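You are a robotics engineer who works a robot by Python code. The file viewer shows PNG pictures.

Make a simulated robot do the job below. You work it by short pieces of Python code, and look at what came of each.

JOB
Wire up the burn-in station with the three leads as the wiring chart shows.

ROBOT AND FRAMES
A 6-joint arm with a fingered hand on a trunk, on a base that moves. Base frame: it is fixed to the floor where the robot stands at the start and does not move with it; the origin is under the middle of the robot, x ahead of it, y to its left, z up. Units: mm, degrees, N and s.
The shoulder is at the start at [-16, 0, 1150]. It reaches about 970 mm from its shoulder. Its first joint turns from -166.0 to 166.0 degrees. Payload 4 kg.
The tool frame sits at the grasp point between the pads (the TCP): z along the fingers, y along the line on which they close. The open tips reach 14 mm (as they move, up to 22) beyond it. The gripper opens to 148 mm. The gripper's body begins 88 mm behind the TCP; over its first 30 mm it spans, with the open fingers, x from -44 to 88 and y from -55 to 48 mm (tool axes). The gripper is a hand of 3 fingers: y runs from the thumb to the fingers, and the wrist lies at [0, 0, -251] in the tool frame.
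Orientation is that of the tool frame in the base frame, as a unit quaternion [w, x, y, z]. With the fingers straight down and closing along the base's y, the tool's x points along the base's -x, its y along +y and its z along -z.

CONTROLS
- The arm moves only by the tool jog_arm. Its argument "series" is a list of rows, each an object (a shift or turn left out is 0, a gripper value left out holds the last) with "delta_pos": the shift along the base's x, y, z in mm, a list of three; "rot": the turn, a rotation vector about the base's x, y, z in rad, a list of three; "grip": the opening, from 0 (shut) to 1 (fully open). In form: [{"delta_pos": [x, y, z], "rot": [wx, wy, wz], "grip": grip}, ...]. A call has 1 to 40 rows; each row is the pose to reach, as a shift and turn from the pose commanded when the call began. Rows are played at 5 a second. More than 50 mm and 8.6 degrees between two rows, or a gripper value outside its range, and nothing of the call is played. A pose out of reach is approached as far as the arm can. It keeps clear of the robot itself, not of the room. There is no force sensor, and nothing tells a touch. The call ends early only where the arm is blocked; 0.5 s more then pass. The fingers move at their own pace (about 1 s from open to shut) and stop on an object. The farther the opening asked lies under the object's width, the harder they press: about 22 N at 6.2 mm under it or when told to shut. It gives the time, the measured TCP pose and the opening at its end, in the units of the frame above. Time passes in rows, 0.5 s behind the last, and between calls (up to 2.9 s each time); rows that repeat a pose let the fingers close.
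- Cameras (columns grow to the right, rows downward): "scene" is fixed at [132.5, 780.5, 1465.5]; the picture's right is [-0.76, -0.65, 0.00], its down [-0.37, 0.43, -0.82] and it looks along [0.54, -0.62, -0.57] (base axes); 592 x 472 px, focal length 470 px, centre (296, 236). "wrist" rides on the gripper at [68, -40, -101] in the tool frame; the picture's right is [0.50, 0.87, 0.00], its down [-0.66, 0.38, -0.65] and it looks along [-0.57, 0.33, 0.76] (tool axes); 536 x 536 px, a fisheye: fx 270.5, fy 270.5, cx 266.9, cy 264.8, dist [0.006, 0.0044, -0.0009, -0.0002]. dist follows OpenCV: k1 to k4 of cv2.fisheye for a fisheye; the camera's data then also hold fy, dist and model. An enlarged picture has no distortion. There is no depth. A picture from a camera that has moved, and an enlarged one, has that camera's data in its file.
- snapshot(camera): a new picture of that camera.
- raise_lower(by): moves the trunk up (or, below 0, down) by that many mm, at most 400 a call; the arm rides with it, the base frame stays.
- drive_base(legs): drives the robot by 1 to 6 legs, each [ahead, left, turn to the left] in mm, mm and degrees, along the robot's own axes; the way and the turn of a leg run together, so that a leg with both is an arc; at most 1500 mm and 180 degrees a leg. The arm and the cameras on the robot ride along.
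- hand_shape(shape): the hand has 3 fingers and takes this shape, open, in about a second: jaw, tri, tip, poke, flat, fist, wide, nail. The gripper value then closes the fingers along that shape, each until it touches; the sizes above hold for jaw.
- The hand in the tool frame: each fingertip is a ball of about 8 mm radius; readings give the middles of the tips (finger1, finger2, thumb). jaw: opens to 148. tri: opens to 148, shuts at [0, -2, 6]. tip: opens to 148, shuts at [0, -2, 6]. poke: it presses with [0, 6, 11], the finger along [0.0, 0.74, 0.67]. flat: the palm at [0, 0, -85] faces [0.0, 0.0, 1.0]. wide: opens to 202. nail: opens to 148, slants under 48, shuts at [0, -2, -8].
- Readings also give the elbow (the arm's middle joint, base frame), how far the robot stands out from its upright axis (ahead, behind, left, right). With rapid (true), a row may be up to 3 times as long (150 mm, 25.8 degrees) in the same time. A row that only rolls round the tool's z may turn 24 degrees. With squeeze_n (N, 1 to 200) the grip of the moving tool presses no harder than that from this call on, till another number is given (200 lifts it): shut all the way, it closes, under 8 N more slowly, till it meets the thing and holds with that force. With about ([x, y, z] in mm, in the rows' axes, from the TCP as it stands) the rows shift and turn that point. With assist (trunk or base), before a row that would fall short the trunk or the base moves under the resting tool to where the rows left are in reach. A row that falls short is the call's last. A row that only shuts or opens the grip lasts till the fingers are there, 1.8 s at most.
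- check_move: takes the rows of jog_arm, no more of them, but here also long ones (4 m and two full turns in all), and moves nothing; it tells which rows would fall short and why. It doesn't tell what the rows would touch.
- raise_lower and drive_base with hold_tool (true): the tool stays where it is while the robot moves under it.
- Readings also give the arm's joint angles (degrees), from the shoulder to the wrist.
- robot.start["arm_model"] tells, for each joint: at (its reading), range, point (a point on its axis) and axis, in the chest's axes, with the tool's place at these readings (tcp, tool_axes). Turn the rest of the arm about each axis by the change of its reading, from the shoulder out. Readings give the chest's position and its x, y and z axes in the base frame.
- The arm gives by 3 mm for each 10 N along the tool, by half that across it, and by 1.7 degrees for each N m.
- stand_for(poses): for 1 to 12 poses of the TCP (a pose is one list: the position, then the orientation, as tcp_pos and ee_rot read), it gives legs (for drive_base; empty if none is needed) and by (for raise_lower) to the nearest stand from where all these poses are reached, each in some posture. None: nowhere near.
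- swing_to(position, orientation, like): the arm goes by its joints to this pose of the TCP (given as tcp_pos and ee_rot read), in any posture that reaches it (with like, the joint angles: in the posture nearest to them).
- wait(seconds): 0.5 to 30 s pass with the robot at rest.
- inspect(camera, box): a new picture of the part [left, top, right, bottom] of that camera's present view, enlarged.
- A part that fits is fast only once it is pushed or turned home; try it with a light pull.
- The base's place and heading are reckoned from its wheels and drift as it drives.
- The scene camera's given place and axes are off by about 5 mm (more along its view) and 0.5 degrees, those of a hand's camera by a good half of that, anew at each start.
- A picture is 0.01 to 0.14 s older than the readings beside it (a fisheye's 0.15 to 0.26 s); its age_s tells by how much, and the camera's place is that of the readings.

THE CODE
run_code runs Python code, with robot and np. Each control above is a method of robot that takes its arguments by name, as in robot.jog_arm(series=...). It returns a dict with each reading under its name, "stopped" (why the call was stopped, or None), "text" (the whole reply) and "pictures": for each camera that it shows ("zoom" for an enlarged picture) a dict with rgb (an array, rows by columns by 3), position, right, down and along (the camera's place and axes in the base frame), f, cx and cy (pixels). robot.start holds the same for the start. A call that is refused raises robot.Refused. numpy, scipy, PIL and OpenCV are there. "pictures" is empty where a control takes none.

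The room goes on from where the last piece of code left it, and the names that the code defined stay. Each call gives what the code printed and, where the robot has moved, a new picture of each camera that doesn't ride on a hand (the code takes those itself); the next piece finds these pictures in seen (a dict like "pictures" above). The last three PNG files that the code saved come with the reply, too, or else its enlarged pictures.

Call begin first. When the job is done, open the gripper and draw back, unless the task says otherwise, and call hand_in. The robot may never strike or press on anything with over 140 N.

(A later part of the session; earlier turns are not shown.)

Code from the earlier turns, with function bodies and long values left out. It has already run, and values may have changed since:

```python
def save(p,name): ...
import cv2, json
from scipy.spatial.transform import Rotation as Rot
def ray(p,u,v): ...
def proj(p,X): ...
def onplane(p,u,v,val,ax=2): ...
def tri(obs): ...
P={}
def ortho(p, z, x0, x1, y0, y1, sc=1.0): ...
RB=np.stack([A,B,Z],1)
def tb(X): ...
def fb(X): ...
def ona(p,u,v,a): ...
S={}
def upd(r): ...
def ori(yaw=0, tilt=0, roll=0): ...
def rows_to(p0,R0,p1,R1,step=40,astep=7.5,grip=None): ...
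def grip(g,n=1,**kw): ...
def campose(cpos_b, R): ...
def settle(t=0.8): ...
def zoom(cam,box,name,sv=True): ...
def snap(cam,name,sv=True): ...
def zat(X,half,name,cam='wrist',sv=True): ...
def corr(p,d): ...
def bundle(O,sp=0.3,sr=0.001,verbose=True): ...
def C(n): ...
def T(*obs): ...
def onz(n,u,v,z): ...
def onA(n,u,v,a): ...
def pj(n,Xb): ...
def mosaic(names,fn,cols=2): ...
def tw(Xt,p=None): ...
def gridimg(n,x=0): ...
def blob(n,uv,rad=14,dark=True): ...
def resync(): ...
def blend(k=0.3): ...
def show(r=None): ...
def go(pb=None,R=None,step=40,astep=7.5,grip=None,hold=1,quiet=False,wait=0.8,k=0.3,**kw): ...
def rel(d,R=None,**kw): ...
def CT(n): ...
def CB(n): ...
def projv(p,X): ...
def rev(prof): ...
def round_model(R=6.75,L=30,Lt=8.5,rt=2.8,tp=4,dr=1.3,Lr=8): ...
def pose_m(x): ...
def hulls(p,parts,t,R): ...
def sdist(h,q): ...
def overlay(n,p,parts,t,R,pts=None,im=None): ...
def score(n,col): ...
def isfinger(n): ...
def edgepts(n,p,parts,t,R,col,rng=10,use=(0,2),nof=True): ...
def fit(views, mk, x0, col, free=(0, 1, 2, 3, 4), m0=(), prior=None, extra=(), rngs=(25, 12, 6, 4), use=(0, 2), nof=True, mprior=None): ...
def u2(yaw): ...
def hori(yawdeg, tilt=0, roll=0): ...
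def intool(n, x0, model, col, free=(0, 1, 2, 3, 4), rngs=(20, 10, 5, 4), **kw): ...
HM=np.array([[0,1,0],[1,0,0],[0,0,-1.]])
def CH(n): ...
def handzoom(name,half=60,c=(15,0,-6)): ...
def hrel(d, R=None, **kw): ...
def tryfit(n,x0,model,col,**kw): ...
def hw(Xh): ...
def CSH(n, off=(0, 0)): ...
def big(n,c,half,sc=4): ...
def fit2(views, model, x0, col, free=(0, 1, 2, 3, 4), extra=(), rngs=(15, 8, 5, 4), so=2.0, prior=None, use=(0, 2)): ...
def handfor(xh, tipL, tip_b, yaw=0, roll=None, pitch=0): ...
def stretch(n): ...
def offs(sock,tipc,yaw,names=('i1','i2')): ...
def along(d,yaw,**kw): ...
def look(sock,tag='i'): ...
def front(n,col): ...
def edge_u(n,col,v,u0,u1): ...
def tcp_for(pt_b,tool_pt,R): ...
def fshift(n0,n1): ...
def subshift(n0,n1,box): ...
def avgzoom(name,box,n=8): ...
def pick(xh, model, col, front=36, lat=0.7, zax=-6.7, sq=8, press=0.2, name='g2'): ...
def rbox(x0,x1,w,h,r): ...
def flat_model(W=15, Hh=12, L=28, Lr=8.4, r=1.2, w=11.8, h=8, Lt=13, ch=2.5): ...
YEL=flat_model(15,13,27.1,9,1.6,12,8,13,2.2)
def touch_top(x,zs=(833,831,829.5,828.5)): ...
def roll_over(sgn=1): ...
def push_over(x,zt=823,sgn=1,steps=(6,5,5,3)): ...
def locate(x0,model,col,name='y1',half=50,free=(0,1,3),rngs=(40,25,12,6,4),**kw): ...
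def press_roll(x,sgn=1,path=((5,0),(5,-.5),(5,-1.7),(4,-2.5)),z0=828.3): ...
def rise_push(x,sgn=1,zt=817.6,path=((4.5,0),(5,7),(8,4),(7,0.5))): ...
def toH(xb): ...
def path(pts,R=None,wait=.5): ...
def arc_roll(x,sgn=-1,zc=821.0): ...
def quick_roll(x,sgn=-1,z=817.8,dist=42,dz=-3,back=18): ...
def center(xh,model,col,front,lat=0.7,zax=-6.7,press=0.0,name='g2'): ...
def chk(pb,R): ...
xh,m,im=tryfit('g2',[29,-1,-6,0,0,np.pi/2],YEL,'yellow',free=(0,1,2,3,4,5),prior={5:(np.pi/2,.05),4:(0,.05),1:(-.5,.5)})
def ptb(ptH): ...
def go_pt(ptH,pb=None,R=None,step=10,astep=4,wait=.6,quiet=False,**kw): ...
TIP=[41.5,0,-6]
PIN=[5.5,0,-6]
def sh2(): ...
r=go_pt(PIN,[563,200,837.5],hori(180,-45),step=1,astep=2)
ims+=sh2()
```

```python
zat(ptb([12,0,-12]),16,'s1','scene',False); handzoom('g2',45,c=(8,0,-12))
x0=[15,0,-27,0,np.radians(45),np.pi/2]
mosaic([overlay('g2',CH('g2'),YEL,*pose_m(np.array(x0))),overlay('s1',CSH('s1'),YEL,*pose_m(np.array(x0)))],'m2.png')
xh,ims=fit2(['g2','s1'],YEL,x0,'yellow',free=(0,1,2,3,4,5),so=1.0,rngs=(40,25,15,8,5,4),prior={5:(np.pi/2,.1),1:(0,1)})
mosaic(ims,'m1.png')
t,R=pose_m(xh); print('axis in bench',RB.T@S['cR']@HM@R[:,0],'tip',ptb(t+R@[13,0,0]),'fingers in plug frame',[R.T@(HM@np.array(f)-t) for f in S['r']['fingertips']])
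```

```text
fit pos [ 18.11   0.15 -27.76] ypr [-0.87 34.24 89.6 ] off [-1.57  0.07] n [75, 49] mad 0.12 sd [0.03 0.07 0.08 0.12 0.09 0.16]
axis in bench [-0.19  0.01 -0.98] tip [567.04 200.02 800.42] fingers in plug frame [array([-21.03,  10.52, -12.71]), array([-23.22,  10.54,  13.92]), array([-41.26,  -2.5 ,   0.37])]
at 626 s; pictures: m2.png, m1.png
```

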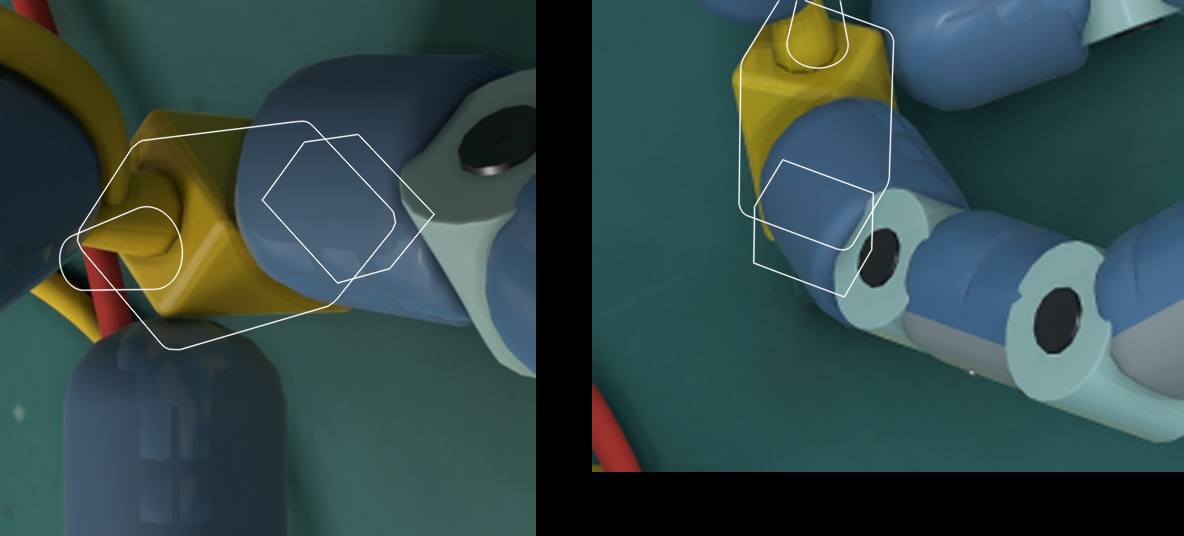

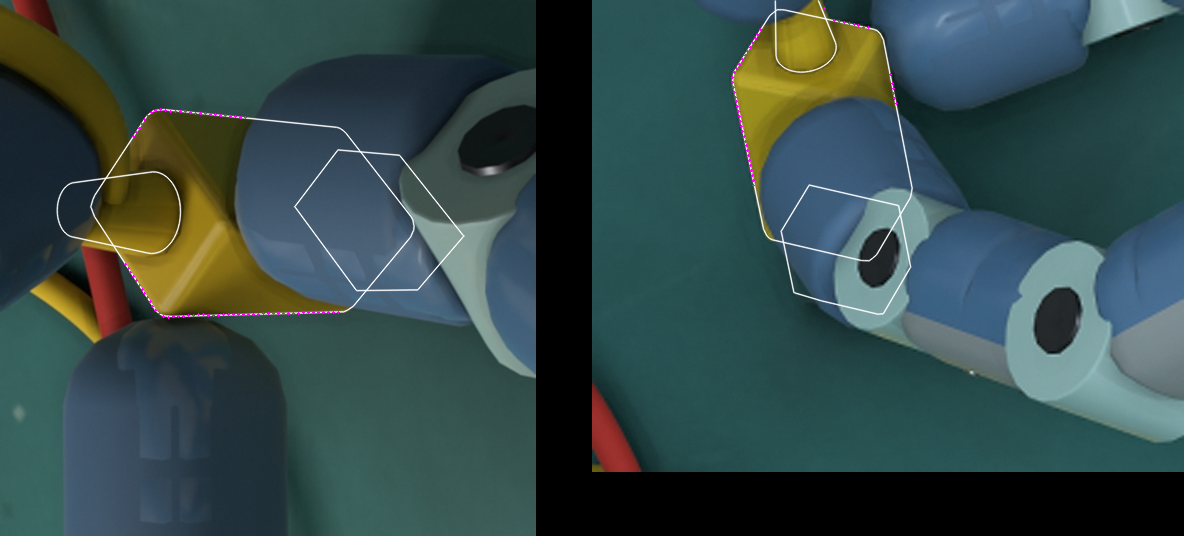

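```python
TP=t+R@[13,0,0]
Rl=RB@Rot.from_euler('x',-26,degrees=True).as_matrix()@RB.T@S['cR']
r=go_pt(TP,ptb(TP)+[0,0,0.7],Rl,astep=2); print(r['fingertips']); ims=sh2()
r=rel([-7,1,1],step=1.5); print(r['fingertips']); ims+=sh2(); mosaic(ims,'m1.png')
r=rel([-14,3,8],step=5); r=rel([-5,0,40],step=8)
zat([565,225,808],25,'s1','scene')
```

```text
t 629.9 tcp [561.89 221.4  843.7 ] err [-0.75  1.58  1.94] rot err [-0.01 -0.14  0.15] y [-0.7  -0.31 -0.64] z [ 0.71 -0.31 -0.63] w 11.9 stop None J [-51.3, 51.3, 0.0, 113.7, -96.3, 53.2, -49.6]
[[12.0, 6.4, 5.9], [-12.1, 6.2, 5.8], [0.3, -17.4, 6.6]]
t 632.0 tcp [555.33 221.72 843.5 ] err [-0.32  0.9   0.74] rot err [-0.01 -0.14  0.15] y [-0.7  -0.31 -0.64] z [ 0.71 -0.31 -0.63] w 11.2 stop None J [-52.1, 51.2, 0.0, 114.4, -95.9, 53.4, -49.0]
[[12.0, 6.4, 5.9], [-12.5, 7.2, 6.1], [0.0, -15.7, 7.1]]
t 634.2 tcp [540.69 222.9  851.  ] err [-0.96 -0.92  0.24] rot err [-0.07  0.09  0.08] y [-0.71 -0.31 -0.63] z [ 0.71 -0.31 -0.64] w 12.6 stop None J [-53.8, 50.0, 0.0, 115.9, -94.3, 53.8, -48.8]
t 636.6 tcp [535.12 224.18 890.7 ] err [-1.52  0.36 -0.06] rot err [-0.07  0.09  0.08] y [-0.71 -0.31 -0.63] z [ 0.71 -0.31 -0.64] w 12.6 stop None J [-54.8, 44.0, 0.0, 118.7, -90.8, 53.9, -52.9]
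at 637 s; pictures: scene, m1.png, s1.png
```

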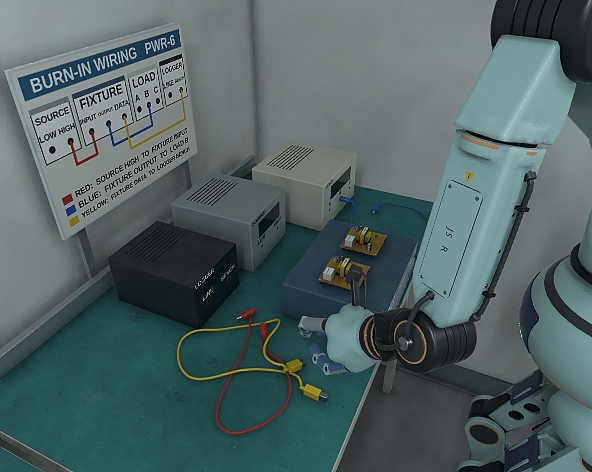

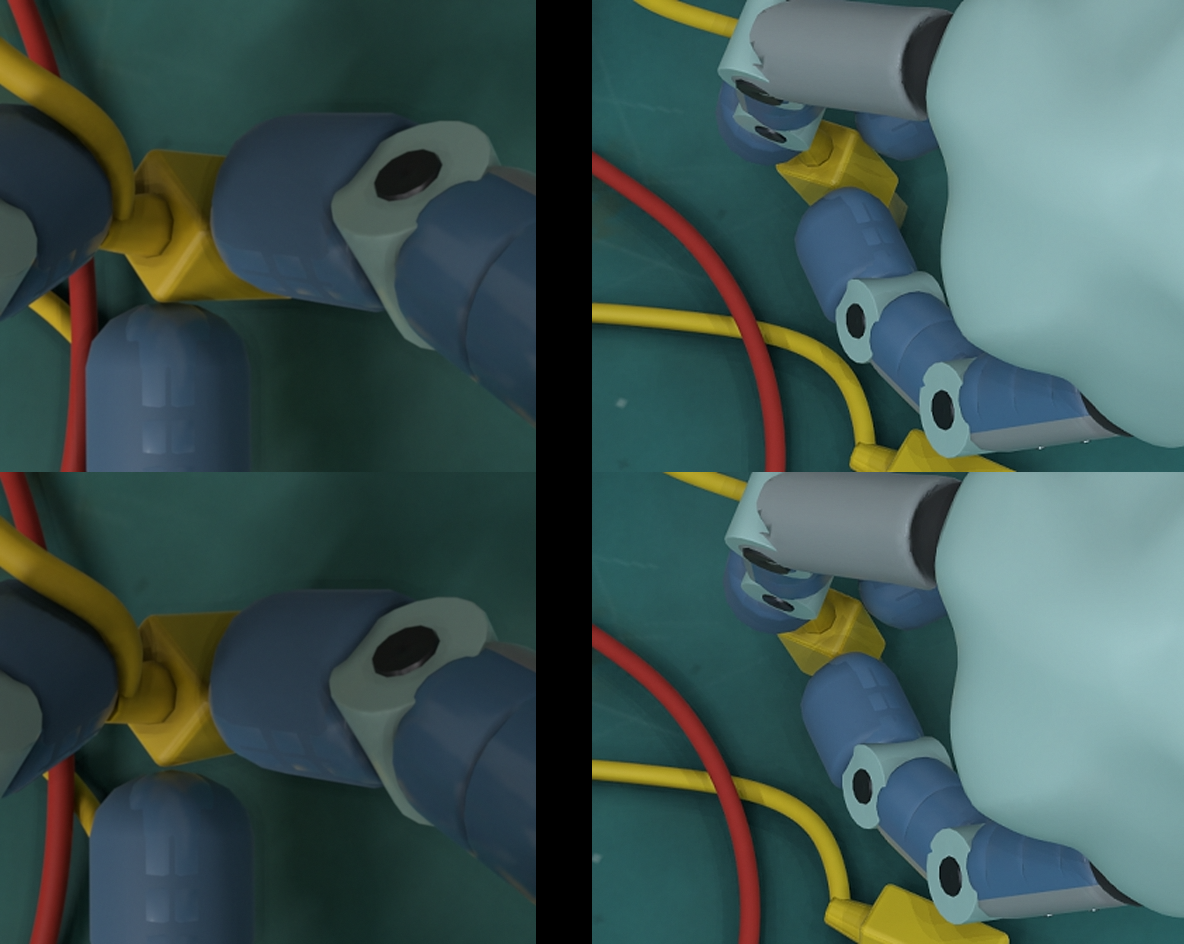

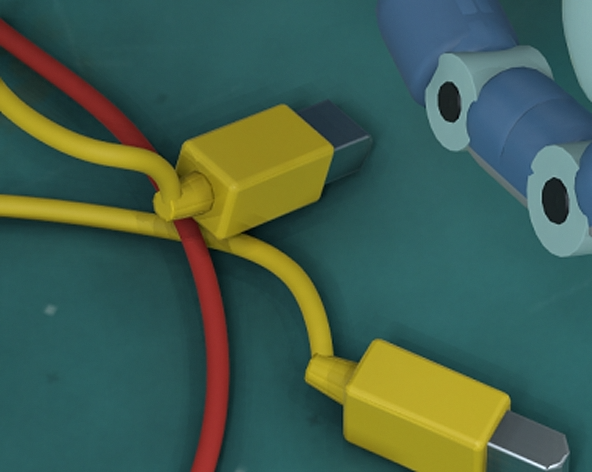

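```python
rel([10,0,50],step=12,quiet=True)
go([560,240,950],hori(180,-20),astep=4,quiet=True)
go([560,240,950],hori(170,0),astep=4)
upd(robot.hand_shape(shape='jaw'))
go([570,270,900],hori(90),astep=8,wait=1.0)
zat([570,225,810],55,'y1',sv=False); zat([570,225,808],18,'s1','scene',False)
best=[]
for roll in [0,np.pi/2]:
    x,m,im=fit([('y1',CB('y1')),('s1',CB('s1'))],lambda:YEL,[565,207,809,np.radians(-112),0.1,roll],'yellow',free=(0,1,2,3,4,5),rngs=(45,30,15,8,5),use=(0,)); best+=im
mosaic(best,'m1.png')
```

```text
t 644.1 tcp [559.63 239.63 950.  ] err [-0.37 -0.37  0.  ] rot err [ 0.09 -0.35  0.16] y [-0.99  0.17 -0.01] z [ 0.01  0.   -1.  ] w 12.6 stop None J [-33.7, 32.2, 0.0, 99.4, -5.0, 43.3, -132.7]
t 648.7 tcp [569.97 270.26 900.7 ] err [-0.03  0.26  0.7 ] rot err [-0.1   0.13  0.21] y [-0.  1. -0.] z [-0. -0. -1.] w 147.5 stop None J [-35.3, 40.6, 0.0, 93.4, -5.1, 41.5, -50.9]
fit pos [564.46 217.03 808.72] ypr [-112.96   19.41   -0.6 ] m [] n [55, 64] mad 0.1 sd [0.07 0.09 0.12 0.26 0.37 0.47]
fit pos [564.45 217.06 808.75] ypr [-113.32   18.87   78.84] m [] n [55, 65] mad 0.13 sd [0.08 0.11 0.14 0.32 0.43 0.53]
at 649 s; pictures: scene, m1.png
```

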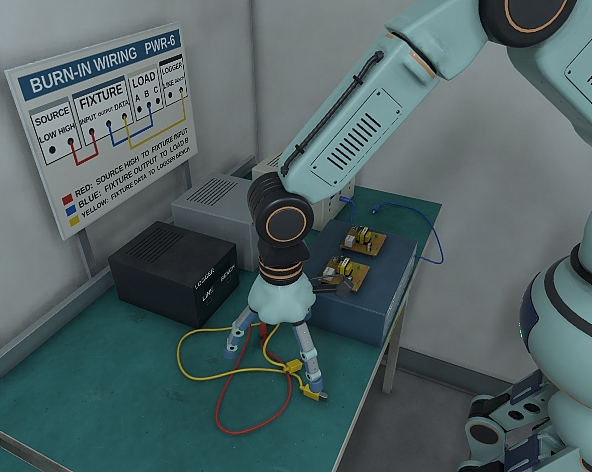

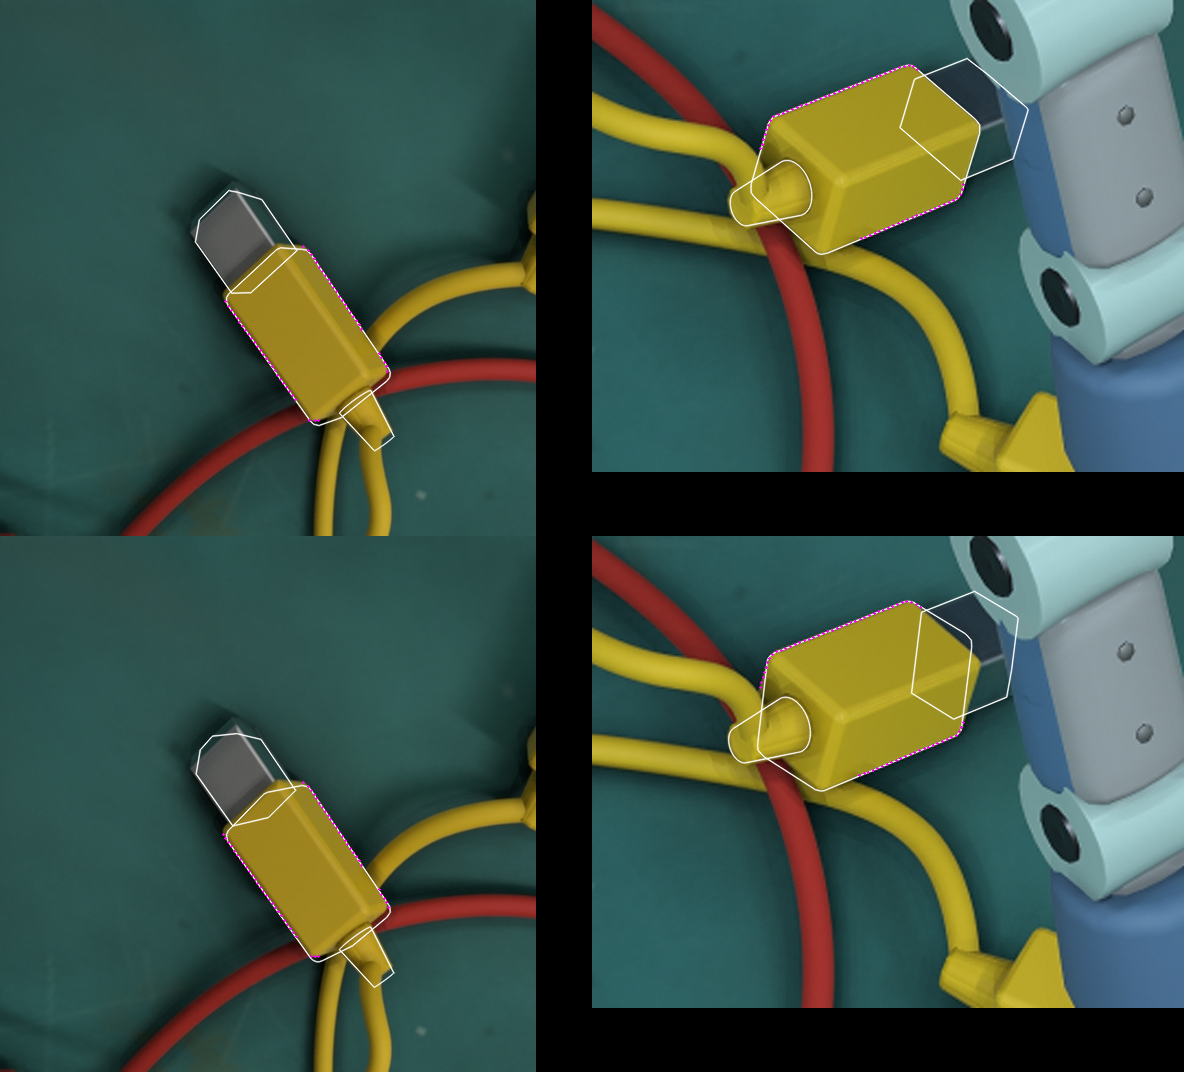

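```python
xY1=np.array([564.46,217.03,808.7,np.radians(-113),np.radians(19.4),0])
rel([0,0,50],step=20,quiet=True)
upd(robot.hand_shape(shape='tip')); grip(31/148,2,squeeze_n=16)
Rg=hori(-113,-4); FH=np.array([26.8,0.5,-11.6])
tg=xY1[:3]-RB.T@Rg@HM@FH
go(tg+[0,0,110],hori(-10),astep=8,quiet=True)
go(tg+[0,0,80],Rg,astep=8); go(tg+[0,0,18],step=12,wait=1.0)
handzoom('g2',60,c=(12,0,-22)); xh,m,ims=tryfit('g2',toH(xY1),YEL,'yellow',free=(0,1,2,3),rngs=(25,15,8,5,4)); print(toH(xY1)[:3])
mosaic(ims,'m1.png',1)
```

```text
t 661.6 tcp [573.71 240.48 902.5 ] err [-0.42 -0.61  0.36] rot err [-0.09  0.05  0.  ] y [-0.39 -0.92 -0.07] z [ 0.03  0.06 -1.  ] w 31.3 stop None J [-31.5, 37.1, 0.0, 100.0, -1.5, 34.6, 145.7]
t 664.1 tcp [573.9  241.15 838.5 ] err [-0.23  0.06 -1.64] rot err [-0.06  0.03  0.  ] y [-0.39 -0.92 -0.07] z [ 0.03  0.06 -1.  ] w 31.3 stop None J [-31.2, 44.4, 0.0, 99.1, -1.7, 28.2, 145.6]
fit pos [ 25.51   2.03 -28.27] ypr [-1.11 15.45  0.  ] m [] n [56] mad 0.12 sd [0.13 0.21 0.3  0.25]
[ 27.99   0.57 -29.09]
at 664 s; pictures: scene, m1.png
```

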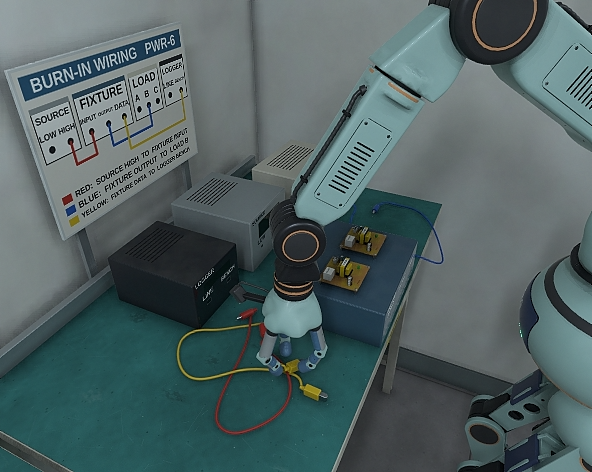

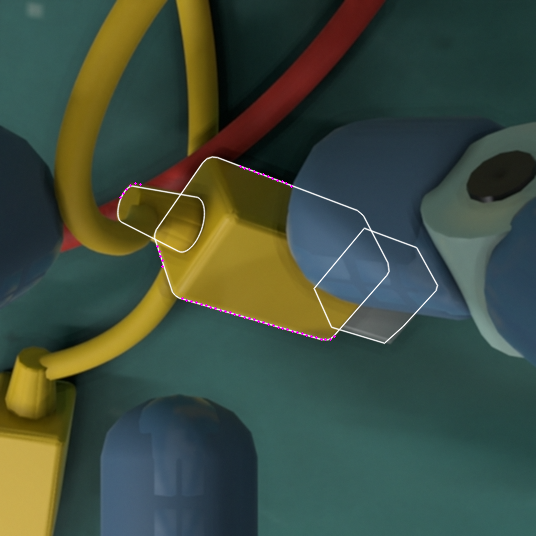

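```python
hrel([-2.5,1.3,0.6],wait=.5,quiet=True); rel([0,0,-14],step=4,wait=.6,quiet=True)
handzoom('g2',55,c=(12,0,-10)); xh,m,ims=tryfit('g2',[27,.5,-15.6,-.02,np.radians(15.4),0],YEL,'yellow',free=(0,1,2,3,4),rngs=(25,15,8,5,4),prior={4:(np.radians(15.4),.02)})
d=xh[:3]-FH; print(d)
hrel(d,step=2,wait=.6)
handzoom('g2',55,c=(12,0,-10)); xh,m,im=tryfit('g2',[*FH,-.02,np.radians(15.4),0],YEL,'yellow',free=(0,1,2,3,4),prior={4:(np.radians(15.4),.02)}); ims+=im
r=grip(14/148,2,squeeze_n=16); r=settle(.5); print(r['width'],r['fingertips'])
handzoom('g2',55,c=(12,0,-10)); xh,m,im=tryfit('g2',xh,YEL,'yellow',free=(0,1,2,3,4,5),prior={5:(0,.05),1:(0,1)}); ims+=im
r=rel([0,0,8],step=2,wait=.5); print(r['width'],r['fingertips'])
handzoom('g2',55,c=(12,0,-10)); xh,m,im=tryfit('g2',xh,YEL,'yellow',free=(0,1,2,3,4,5),prior={5:(0,.05),1:(0,1)}); ims+=im
mosaic(ims,'m1.png')
```

```text
fit pos [ 26.65   0.16 -15.89] ypr [-0.82 14.94  0.  ] m [] n [58] mad 0.06 sd [0.13 0.17 0.22 0.41 0.48]
[-0.15 -0.34 -4.29]
t 668.4 tcp [575.57 242.96 821.9 ] err [-0.51 -0.44 -0.25] rot err [-0.04  0.02  0.  ] y [-0.39 -0.92 -0.07] z [ 0.03  0.06 -1.  ] w 31.3 stop None J [-31.2, 46.8, 0.0, 98.0, -1.7, 27.0, 145.7]
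fit pos [ 25.53   0.52 -10.38] ypr [2.96 9.99 0.  ] m [] n [64] mad 0.33 sd [0.16 0.2  0.26 0.55 0.72]
15.7 [[12.7, 5.0, 5.1], [-12.3, 5.5, 5.0], [-0.4, -13.4, 4.9]]
fit pos [24.32  3.96 -5.1 ] ypr [ 8.58  2.99 -7.6 ] m [] n [41] mad 0.28 sd [0.87 1.63 1.95 4.   4.89 6.17]
t 672.5 tcp [575.83 243.51 830.2 ] err [-0.25  0.11  0.05] rot err [-0.04  0.02  0.  ] y [-0.39 -0.92 -0.07] z [ 0.03  0.06 -1.  ] w 12.6 stop None J [-31.2, 45.8, 0.0, 98.2, -1.7, 27.7, 145.7]
12.6 [[12.7, 6.0, 5.9], [-14.4, 6.9, 6.8], [-0.5, -12.7, 5.4]]
fit pos [24.08  5.41 -4.92] ypr [14.66 -4.1  -1.71] m [] n [59] mad 0.19 sd [0.28 0.53 0.69 1.75 2.18 4.  ]
at 672 s; pictures: scene, m1.png
```

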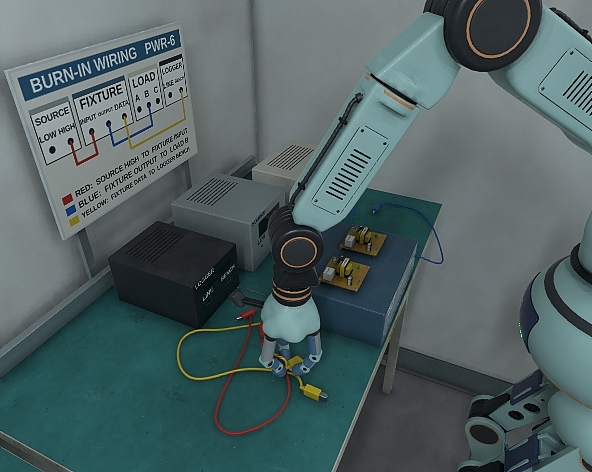

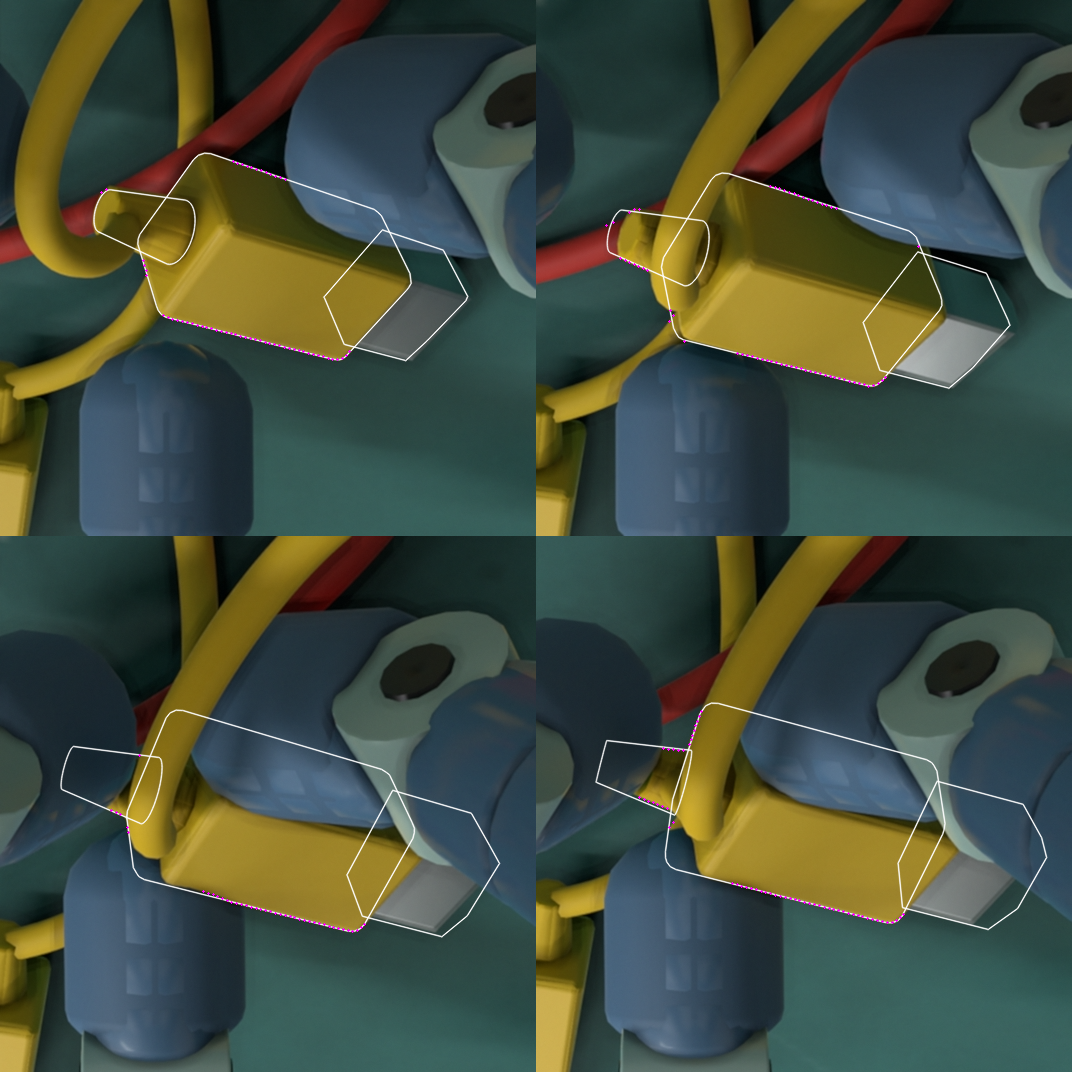

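```python
r=rel([0,0,25],step=4,wait=.5,quiet=True); print(r['width'],r['fingertips'])
r=go([600,215,880],hori(-55,0),step=6,astep=4,k=0); print(r['width'],r['fingertips'])
r=go([640,200,880],hori(10,8),step=6,astep=4,k=0); print(r['width'],r['fingertips'])
handzoom('g2',50,c=(18,0,-10)); zat(ptb([22,0,-8]),18,'s1','scene',False)
x0=np.array([29,0,-11,0,np.radians(13),0])
mosaic([overlay('g2',CH('g2'),YEL,*pose_m(x0)),overlay('s1',CSH('s1'),YEL,*pose_m(x0))],'m2.png')
```

```text
12.2 [[12.9, 6.8, 7.5], [-14.4, 6.9, 6.8], [-0.4, -13.7, 6.3]]
t 679.3 tcp [599.91 213.2  879.7 ] err [-0.09 -1.8  -0.3 ] rot err [ 0.24 -0.08 -0.07] y [ 0.57 -0.82 -0.  ] z [ 0.  0. -1.] w 12.2 stop None J [-28.6, 41.7, 0.0, 94.7, -4.5, 38.3, 87.2]
12.2 [[12.9, 6.8, 7.5], [-14.4, 6.9, 6.8], [-0.4, -13.7, 6.3]]
t 683.8 tcp [640.37 198.69 879.8 ] err [ 0.37 -1.31 -0.2 ] rot err [-0.1  -0.07  0.05] y [0.97 0.17 0.14] z [ 0.14  0.02 -0.99] w 12.2 stop None J [-26.4, 41.5, 0.0, 95.5, -9.9, 30.3, 24.7]
12.2 [[12.9, 6.8, 7.5], [-14.4, 6.9, 6.8], [-0.4, -13.7, 6.3]]
at 684 s; pictures: scene, m2.png
```

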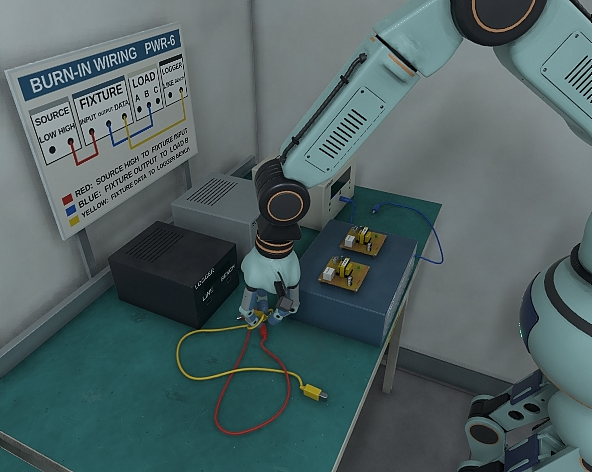

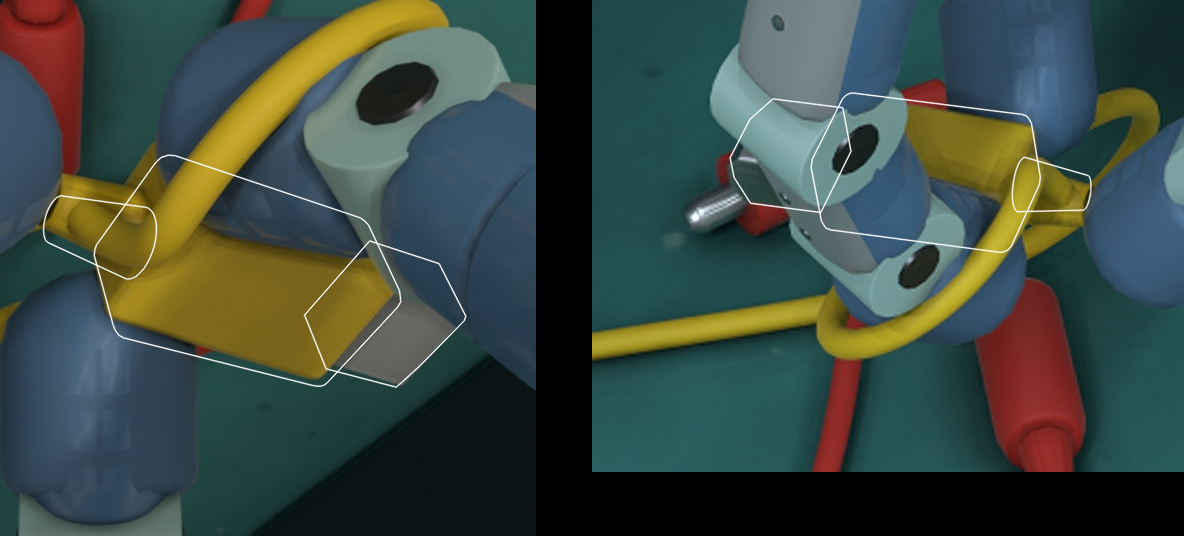

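```python
SBE=np.array([770.4,111.1,846.1]); yawB=-0.6
xh=np.array([28.5,0.5,-10.5,0,np.radians(12),0])
p,R=handfor(xh,13,SBE-30*u2(np.radians(yawB)),yawB); print(p)
go(p+[0,45,35],R,step=8,k=0.3,quiet=True); go(p+[0,45,0],step=8,k=0.3)
handzoom('g2',45,c=(25,0,-10)); zat(ptb([35,0,-10]),14,'s1','scene',False); zat([700,130,850],50,'s2','scene',False)
mosaic(['g2','s1','s2'],'m1.png'); print(S['r']['fingertips'])
```

```text
[697.34 111.37 850.45]
t 689.2 tcp [697.27 155.84 850.2 ] err [-0.07 -0.52 -0.25] rot err [-0.11 -0.12 -0.15] y [ 0.98 -0.01  0.21] z [ 0.21 -0.01 -0.98] w 12.2 stop None J [-21.1, 47.1, 0.0, 89.9, -14.8, 27.0, 34.5]
[[12.9, 6.8, 7.5], [-14.4, 6.9, 6.8], [-0.4, -13.7, 6.3]]
at 689 s; pictures: scene, m1.png
```

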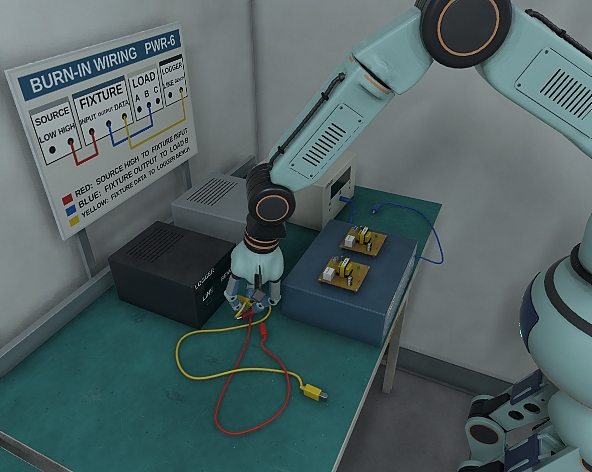

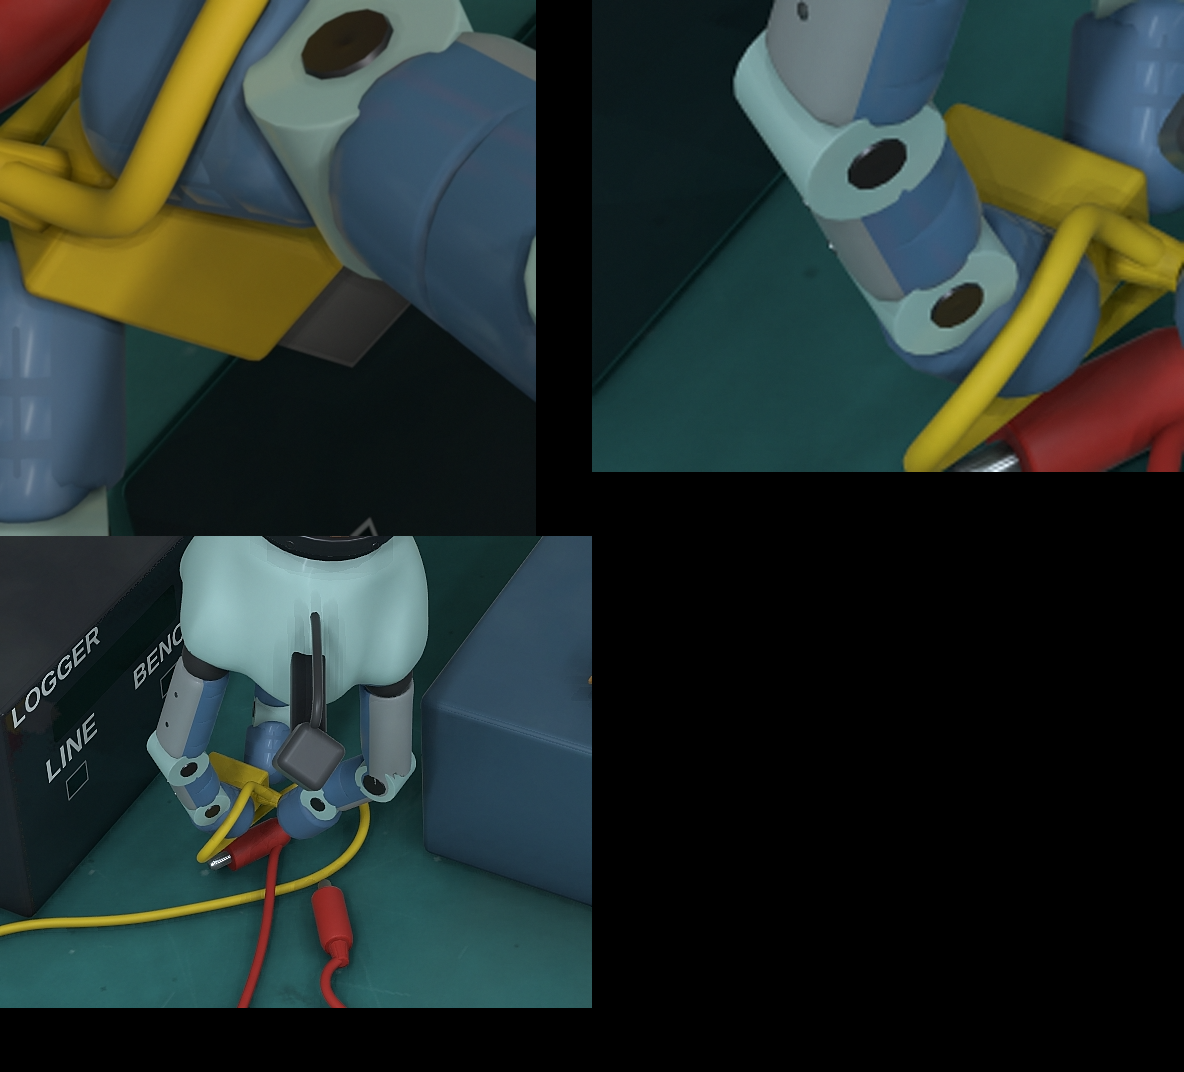

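```python
go([665,200,900],hori(50,12),step=8,astep=4,k=0.3); zat(ptb([25,0,-10]),16,'s1','scene',False)
go([665,200,900],hori(80,12),step=8,astep=4,k=0); zat(ptb([25,0,-10]),16,'s2','scene',False)
go([665,200,900],hori(-25,12),step=8,astep=5,k=0); zat(ptb([25,0,-10]),16,'s3','scene',False)
handzoom('g3',45,c=(22,0,-10))
x0=np.array([28.5,0.5,-10.5,0,np.radians(12),0])
mosaic([overlay(n,CH(n) if n[0]=='g' else CSH(n),YEL,*pose_m(x0)) for n in ['g3','s1','s2','s3']],'m1.png')
```

```text
t 693.1 tcp [664.84 200.93 899.8 ] err [-0.16  0.93 -0.2 ] rot err [0.16 0.13 0.11] y [0.63 0.75 0.21] z [ 0.13  0.16 -0.98] w 12.2 stop None J [-22.0, 40.6, 0.0, 93.2, 7.3, 30.4, -34.0]
t 695.9 tcp [663.83 199.97 899.8 ] err [-1.17 -0.03 -0.2 ] rot err [0.11 0.14 0.13] y [0.17 0.96 0.21] z [ 0.03  0.21 -0.98] w 12.2 stop None J [-20.1, 42.6, 0.0, 88.7, 13.8, 38.0, -70.5]
t 701.5 tcp [666.31 199.16 901.2 ] err [ 1.31 -0.84  1.2 ] rot err [-0.11  0.07  0.18] y [ 0.89 -0.41  0.21] z [ 0.19 -0.09 -0.98] w 12.2 stop None J [-28.5, 42.4, 0.0, 89.7, -20.8, 37.4, 69.2]
at 702 s; pictures: scene, m1.png
```

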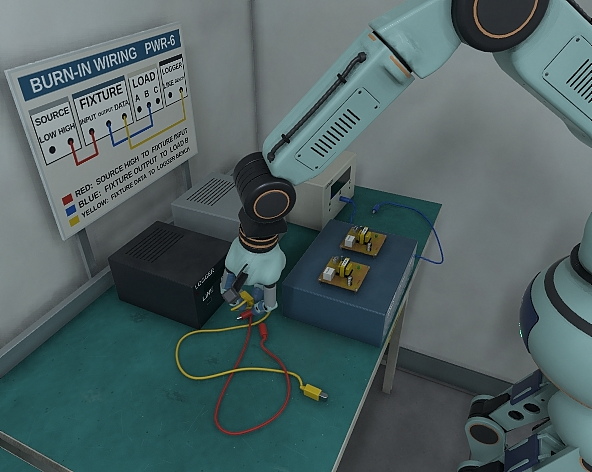

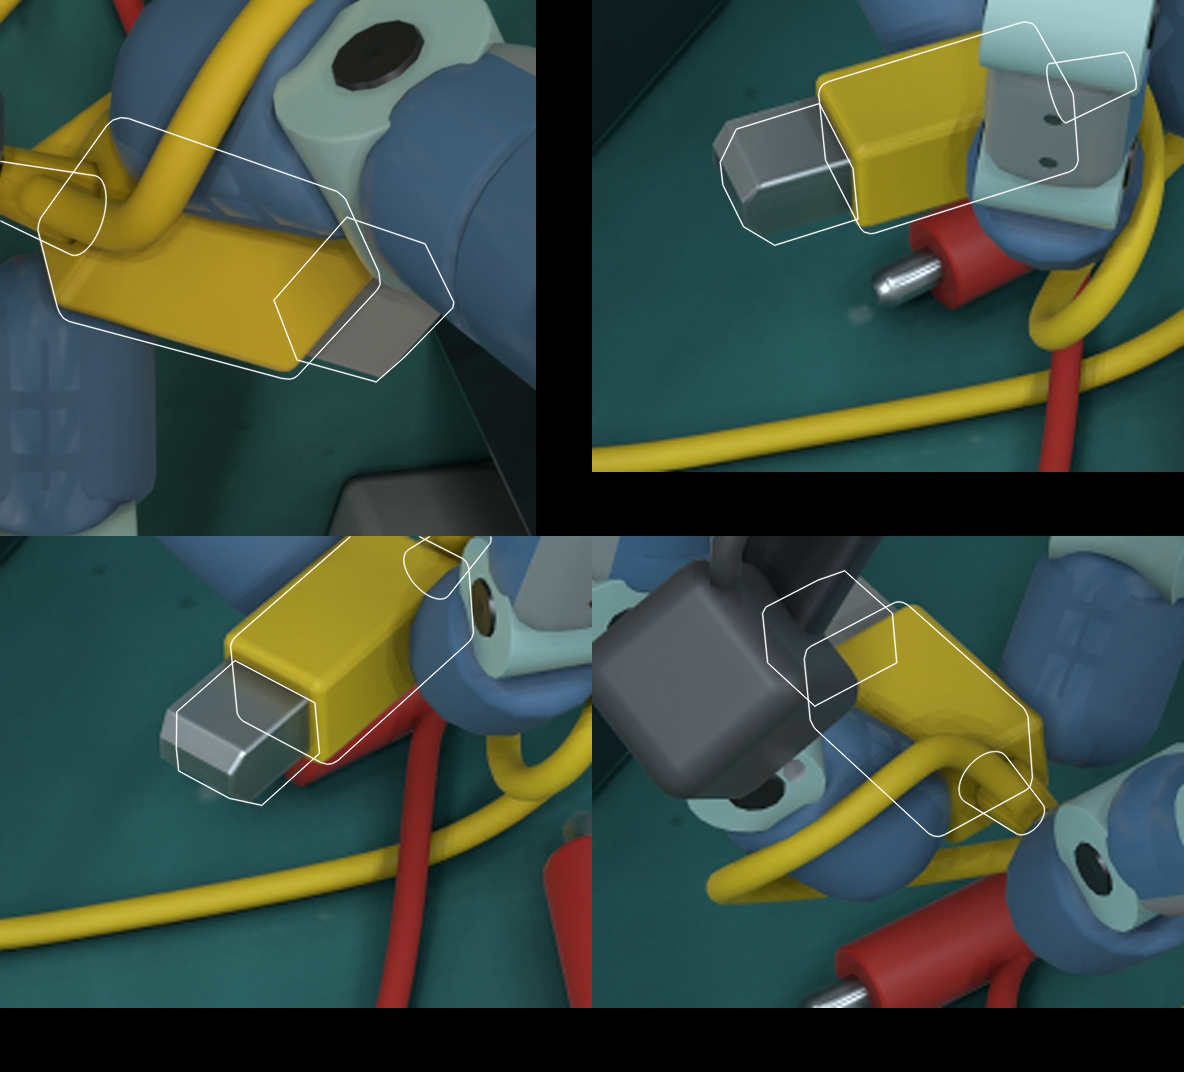

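```python
def flat_model(W=15,Hh=13,L=27.1,Lr=9,r=1.6,w=12,h=8,Lt=13,cw=0.9,chh=2.0,cl=2.6):
    body=rbox(-L,0,W,Hh,r)
    tip=np.array([[x,sy*(w/2-a),sz*(h/2-b)] for x,a,b in[(0,0,0),(Lt-cl,0,0),(Lt,cw,chh)] for sy in(-1,1) for sz in(-1,1)])
    return [body,tip,rev([(-L,3.6),(-L-Lr,2.3)])]
YEL=flat_model()
EXCL={}
_edgepts=edgepts
def edgepts(n,*a,**k):
    e=_edgepts(n,*a,**k)
    for l,t,r,b in EXCL.get(n,[]):
        e=e[~((e[:,1]>l)&(e[:,1]<r)&(e[:,2]>t)&(e[:,2]<b))]
    return e
EXCL={'g3':[(0,0,330,262)],'s3':[(150,180,592,472)],'s1':[(370,0,592,472)],'s2':[(400,0,592,472)]}
xh,ims=fit2(['g3','s1','s2','s3'],YEL,x0,'yellow',free=(0,1,2,3,4,5),so=0.8,rngs=(22,14,8,5,4),use=(0,))
mosaic(ims,'m1.png'); EXCL={}
```

```text
fit pos [ 28.71  -0.01 -12.13] ypr [ 0.75  9.79 -1.52] off [-0.09  1.87  0.44 -0.2  -1.43  0.33] n [34, 32, 7, 24] mad 0.11 sd [0.26 0.3  0.42 0.37 0.47 0.6 ]
at 702 s; pictures: m1.png
```

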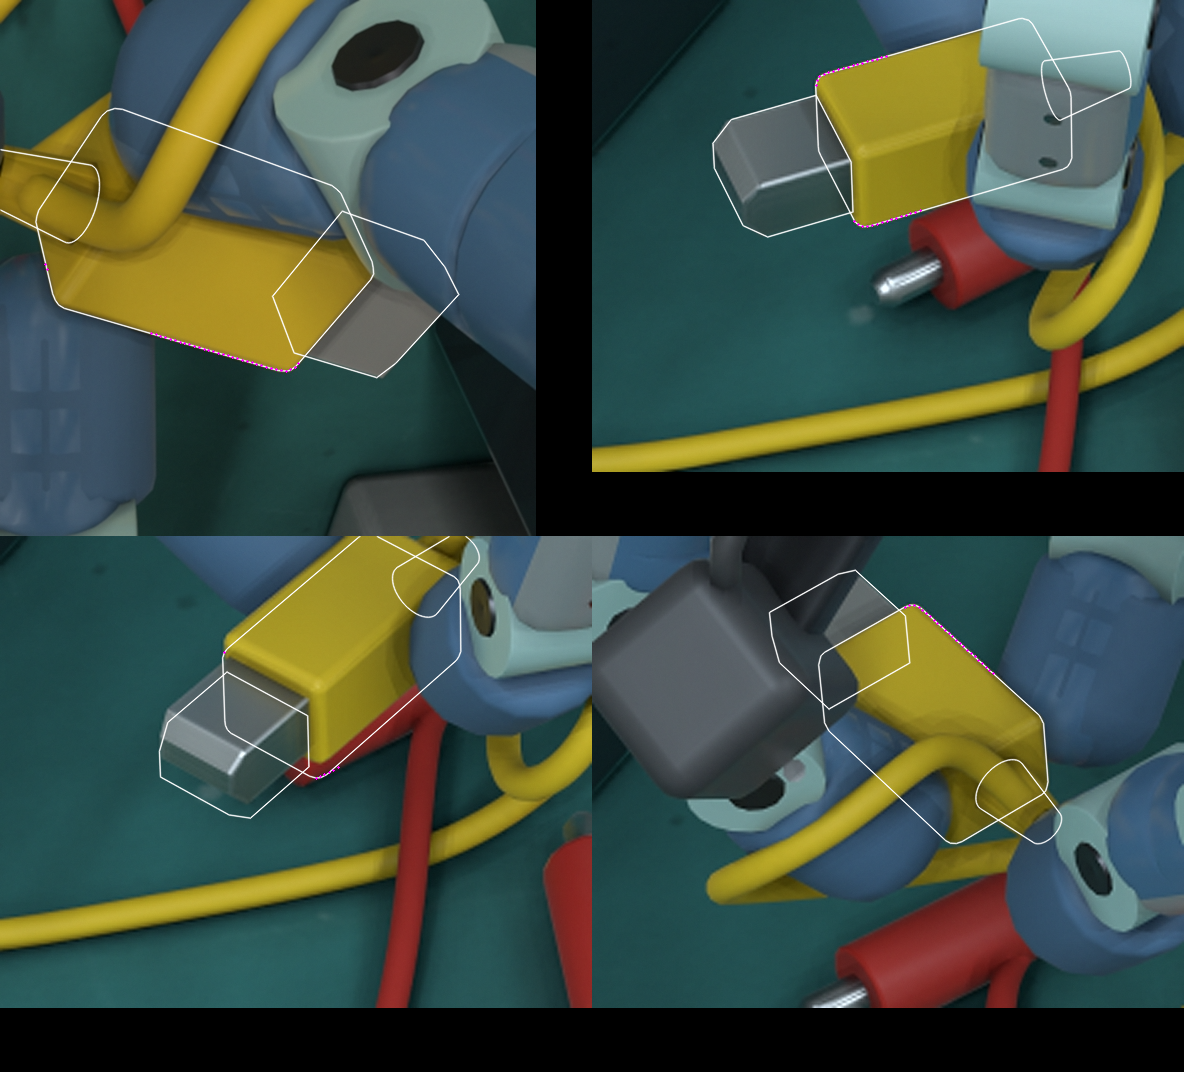

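```python
_score=score
def score(n,col):
    im=cv2.GaussianBlur(np.asarray(P[n]['rgb']).astype(np.float32),(0,0),0.8); r,g,b=im[...,0],im[...,1],im[...,2]
    if col=='yellow': return (np.minimum(r,1.2*g)-1.7*b)/(r+b+12)
    if col=='red': return (r-1.3*np.maximum(g,b))/(r+g+12)
    return _score(n,col)
_isf=isfinger
NOF={'v':True}
def isfinger(n): return _isf(n) if NOF['v'] else np.zeros(P[n]['rgb'].shape[:2],bool)
NOF['v']=False
EXCL={'g3':[(0,0,536,255),(345,0,536,290)],'s3':[(150,180,592,472),(0,0,305,472)],'s1':[(370,0,592,472)],'s2':[(400,0,592,472),(0,140,310,472)]}
xh,ims=fit2(['g3','s1','s2','s3'],YEL,[28.6,0,-11.5,0.01,np.radians(10),0],'yellow',free=(0,1,2,3,4,5),so=0.8,rngs=(18,14,8,5,4),use=(0,))
mosaic(ims,'m1.png'); EXCL={}; NOF['v']=True
```

```text
fit pos [ 28.6    0.12 -11.9 ] ypr [ 0.54  9.66 -1.33] off [ 0.09  1.78  0.43  1.37 -1.47  0.35] n [62, 56, 55, 36] mad 0.14 sd [0.16 0.19 0.25 0.19 0.23 0.27]
at 702 s; pictures: m1.png
```

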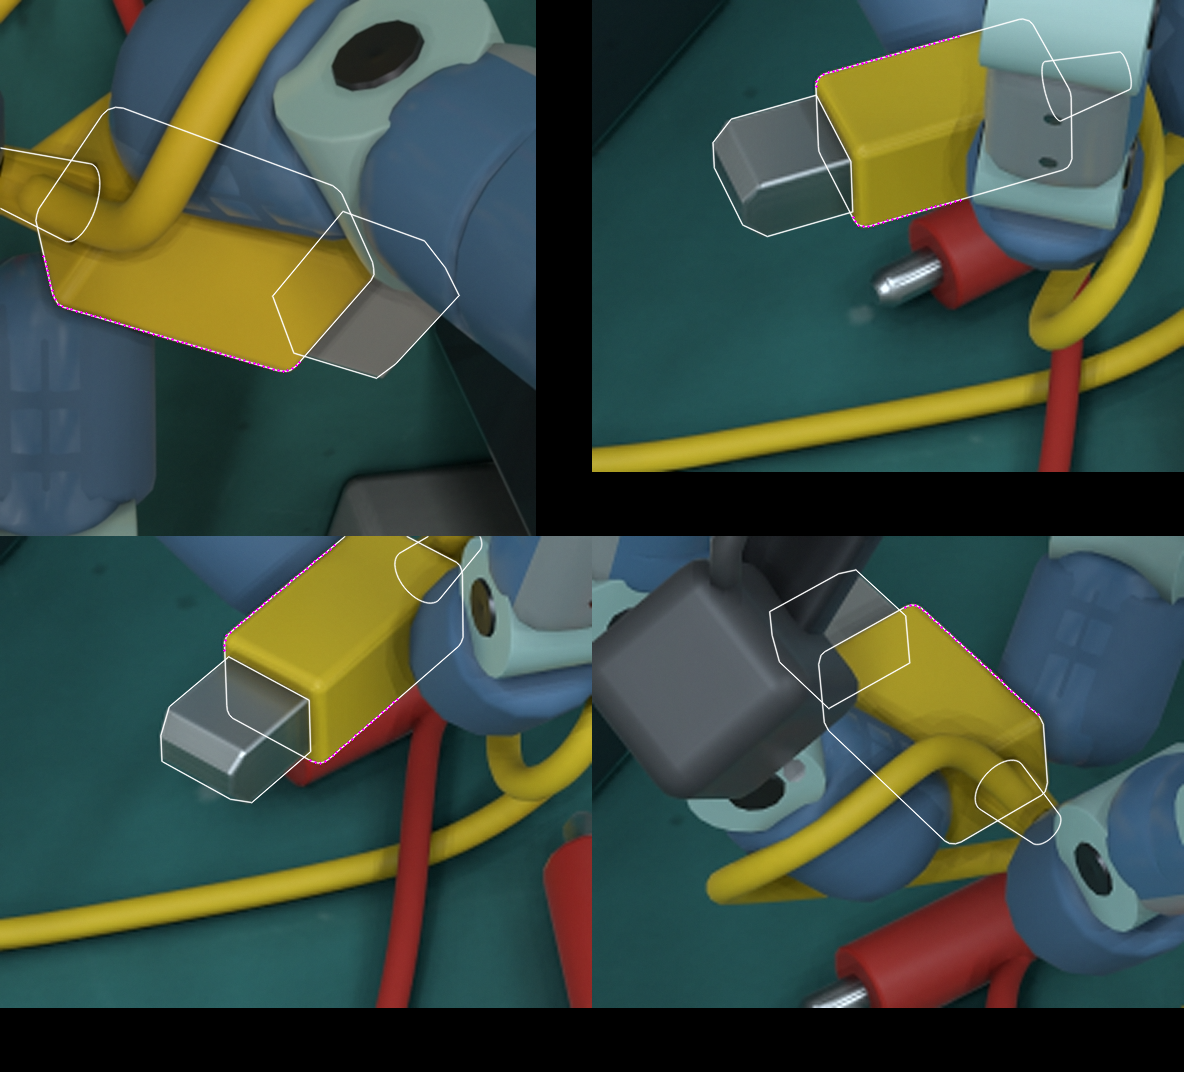

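```python
xhY=xh.copy()
p0,Rin=handfor(xhY,13,SBE,yawB); print(p0)
def sockviews(S0,p0,Rin,offs,half=42):
    names=[]
    for i,o in enumerate(offs):
        go(p0+o,Rin,step=8,astep=4,k=0.3,wait=1.0); n='v%d'%i; zat(S0,half,n,sv=False); P[n]['cp']=S['cp'].copy(); names.append(n)
    return names
nm=sockviews(SBE,p0,Rin,[[-22,60,25],[-25,5,35],[-14,22,0]])
mosaic([overlay(n,CH(n),YEL,*pose_m(xhY),im=stretch(n)) for n in nm],'m1.png')
for n in nm: print(n,pj(n,SBE))
```

```text
[727.21 111.54 853.03]
t 704.4 tcp [705.4  170.78 879.1 ] err [ 0.19 -0.76  1.07] rot err [ 0.3  -0.06 -0.37] y [ 0.99 -0.03  0.17] z [ 0.17  0.03 -0.99] w 12.2 stop None J [-21.3, 46.3, 0.0, 85.1, -7.9, 33.9, 29.0]
t 707.2 tcp [701.01 117.01 888.3 ] err [-1.2   0.47  0.27] rot err [-0.27 -0.15  0.32] y [ 0.99 -0.02  0.17] z [ 0.17  0.02 -0.99] w 12.2 stop None J [-16.5, 42.5, 0.0, 90.8, -6.7, 31.5, 22.9]
t 709.8 tcp [713.73 134.17 852.1 ] err [ 0.52  0.63 -0.93] rot err [-0.27 -0.15  0.32] y [ 0.99 -0.02  0.17] z [ 0.17  0.02 -0.99] w 12.2 stop None J [-17.7, 48.2, 0.0, 86.2, -7.5, 30.5, 24.8]
v0 [252.04 274.85]
v1 [239.57 293.54]
v2 [244.24 279.59]
at 710 s; pictures: scene, m1.png
```

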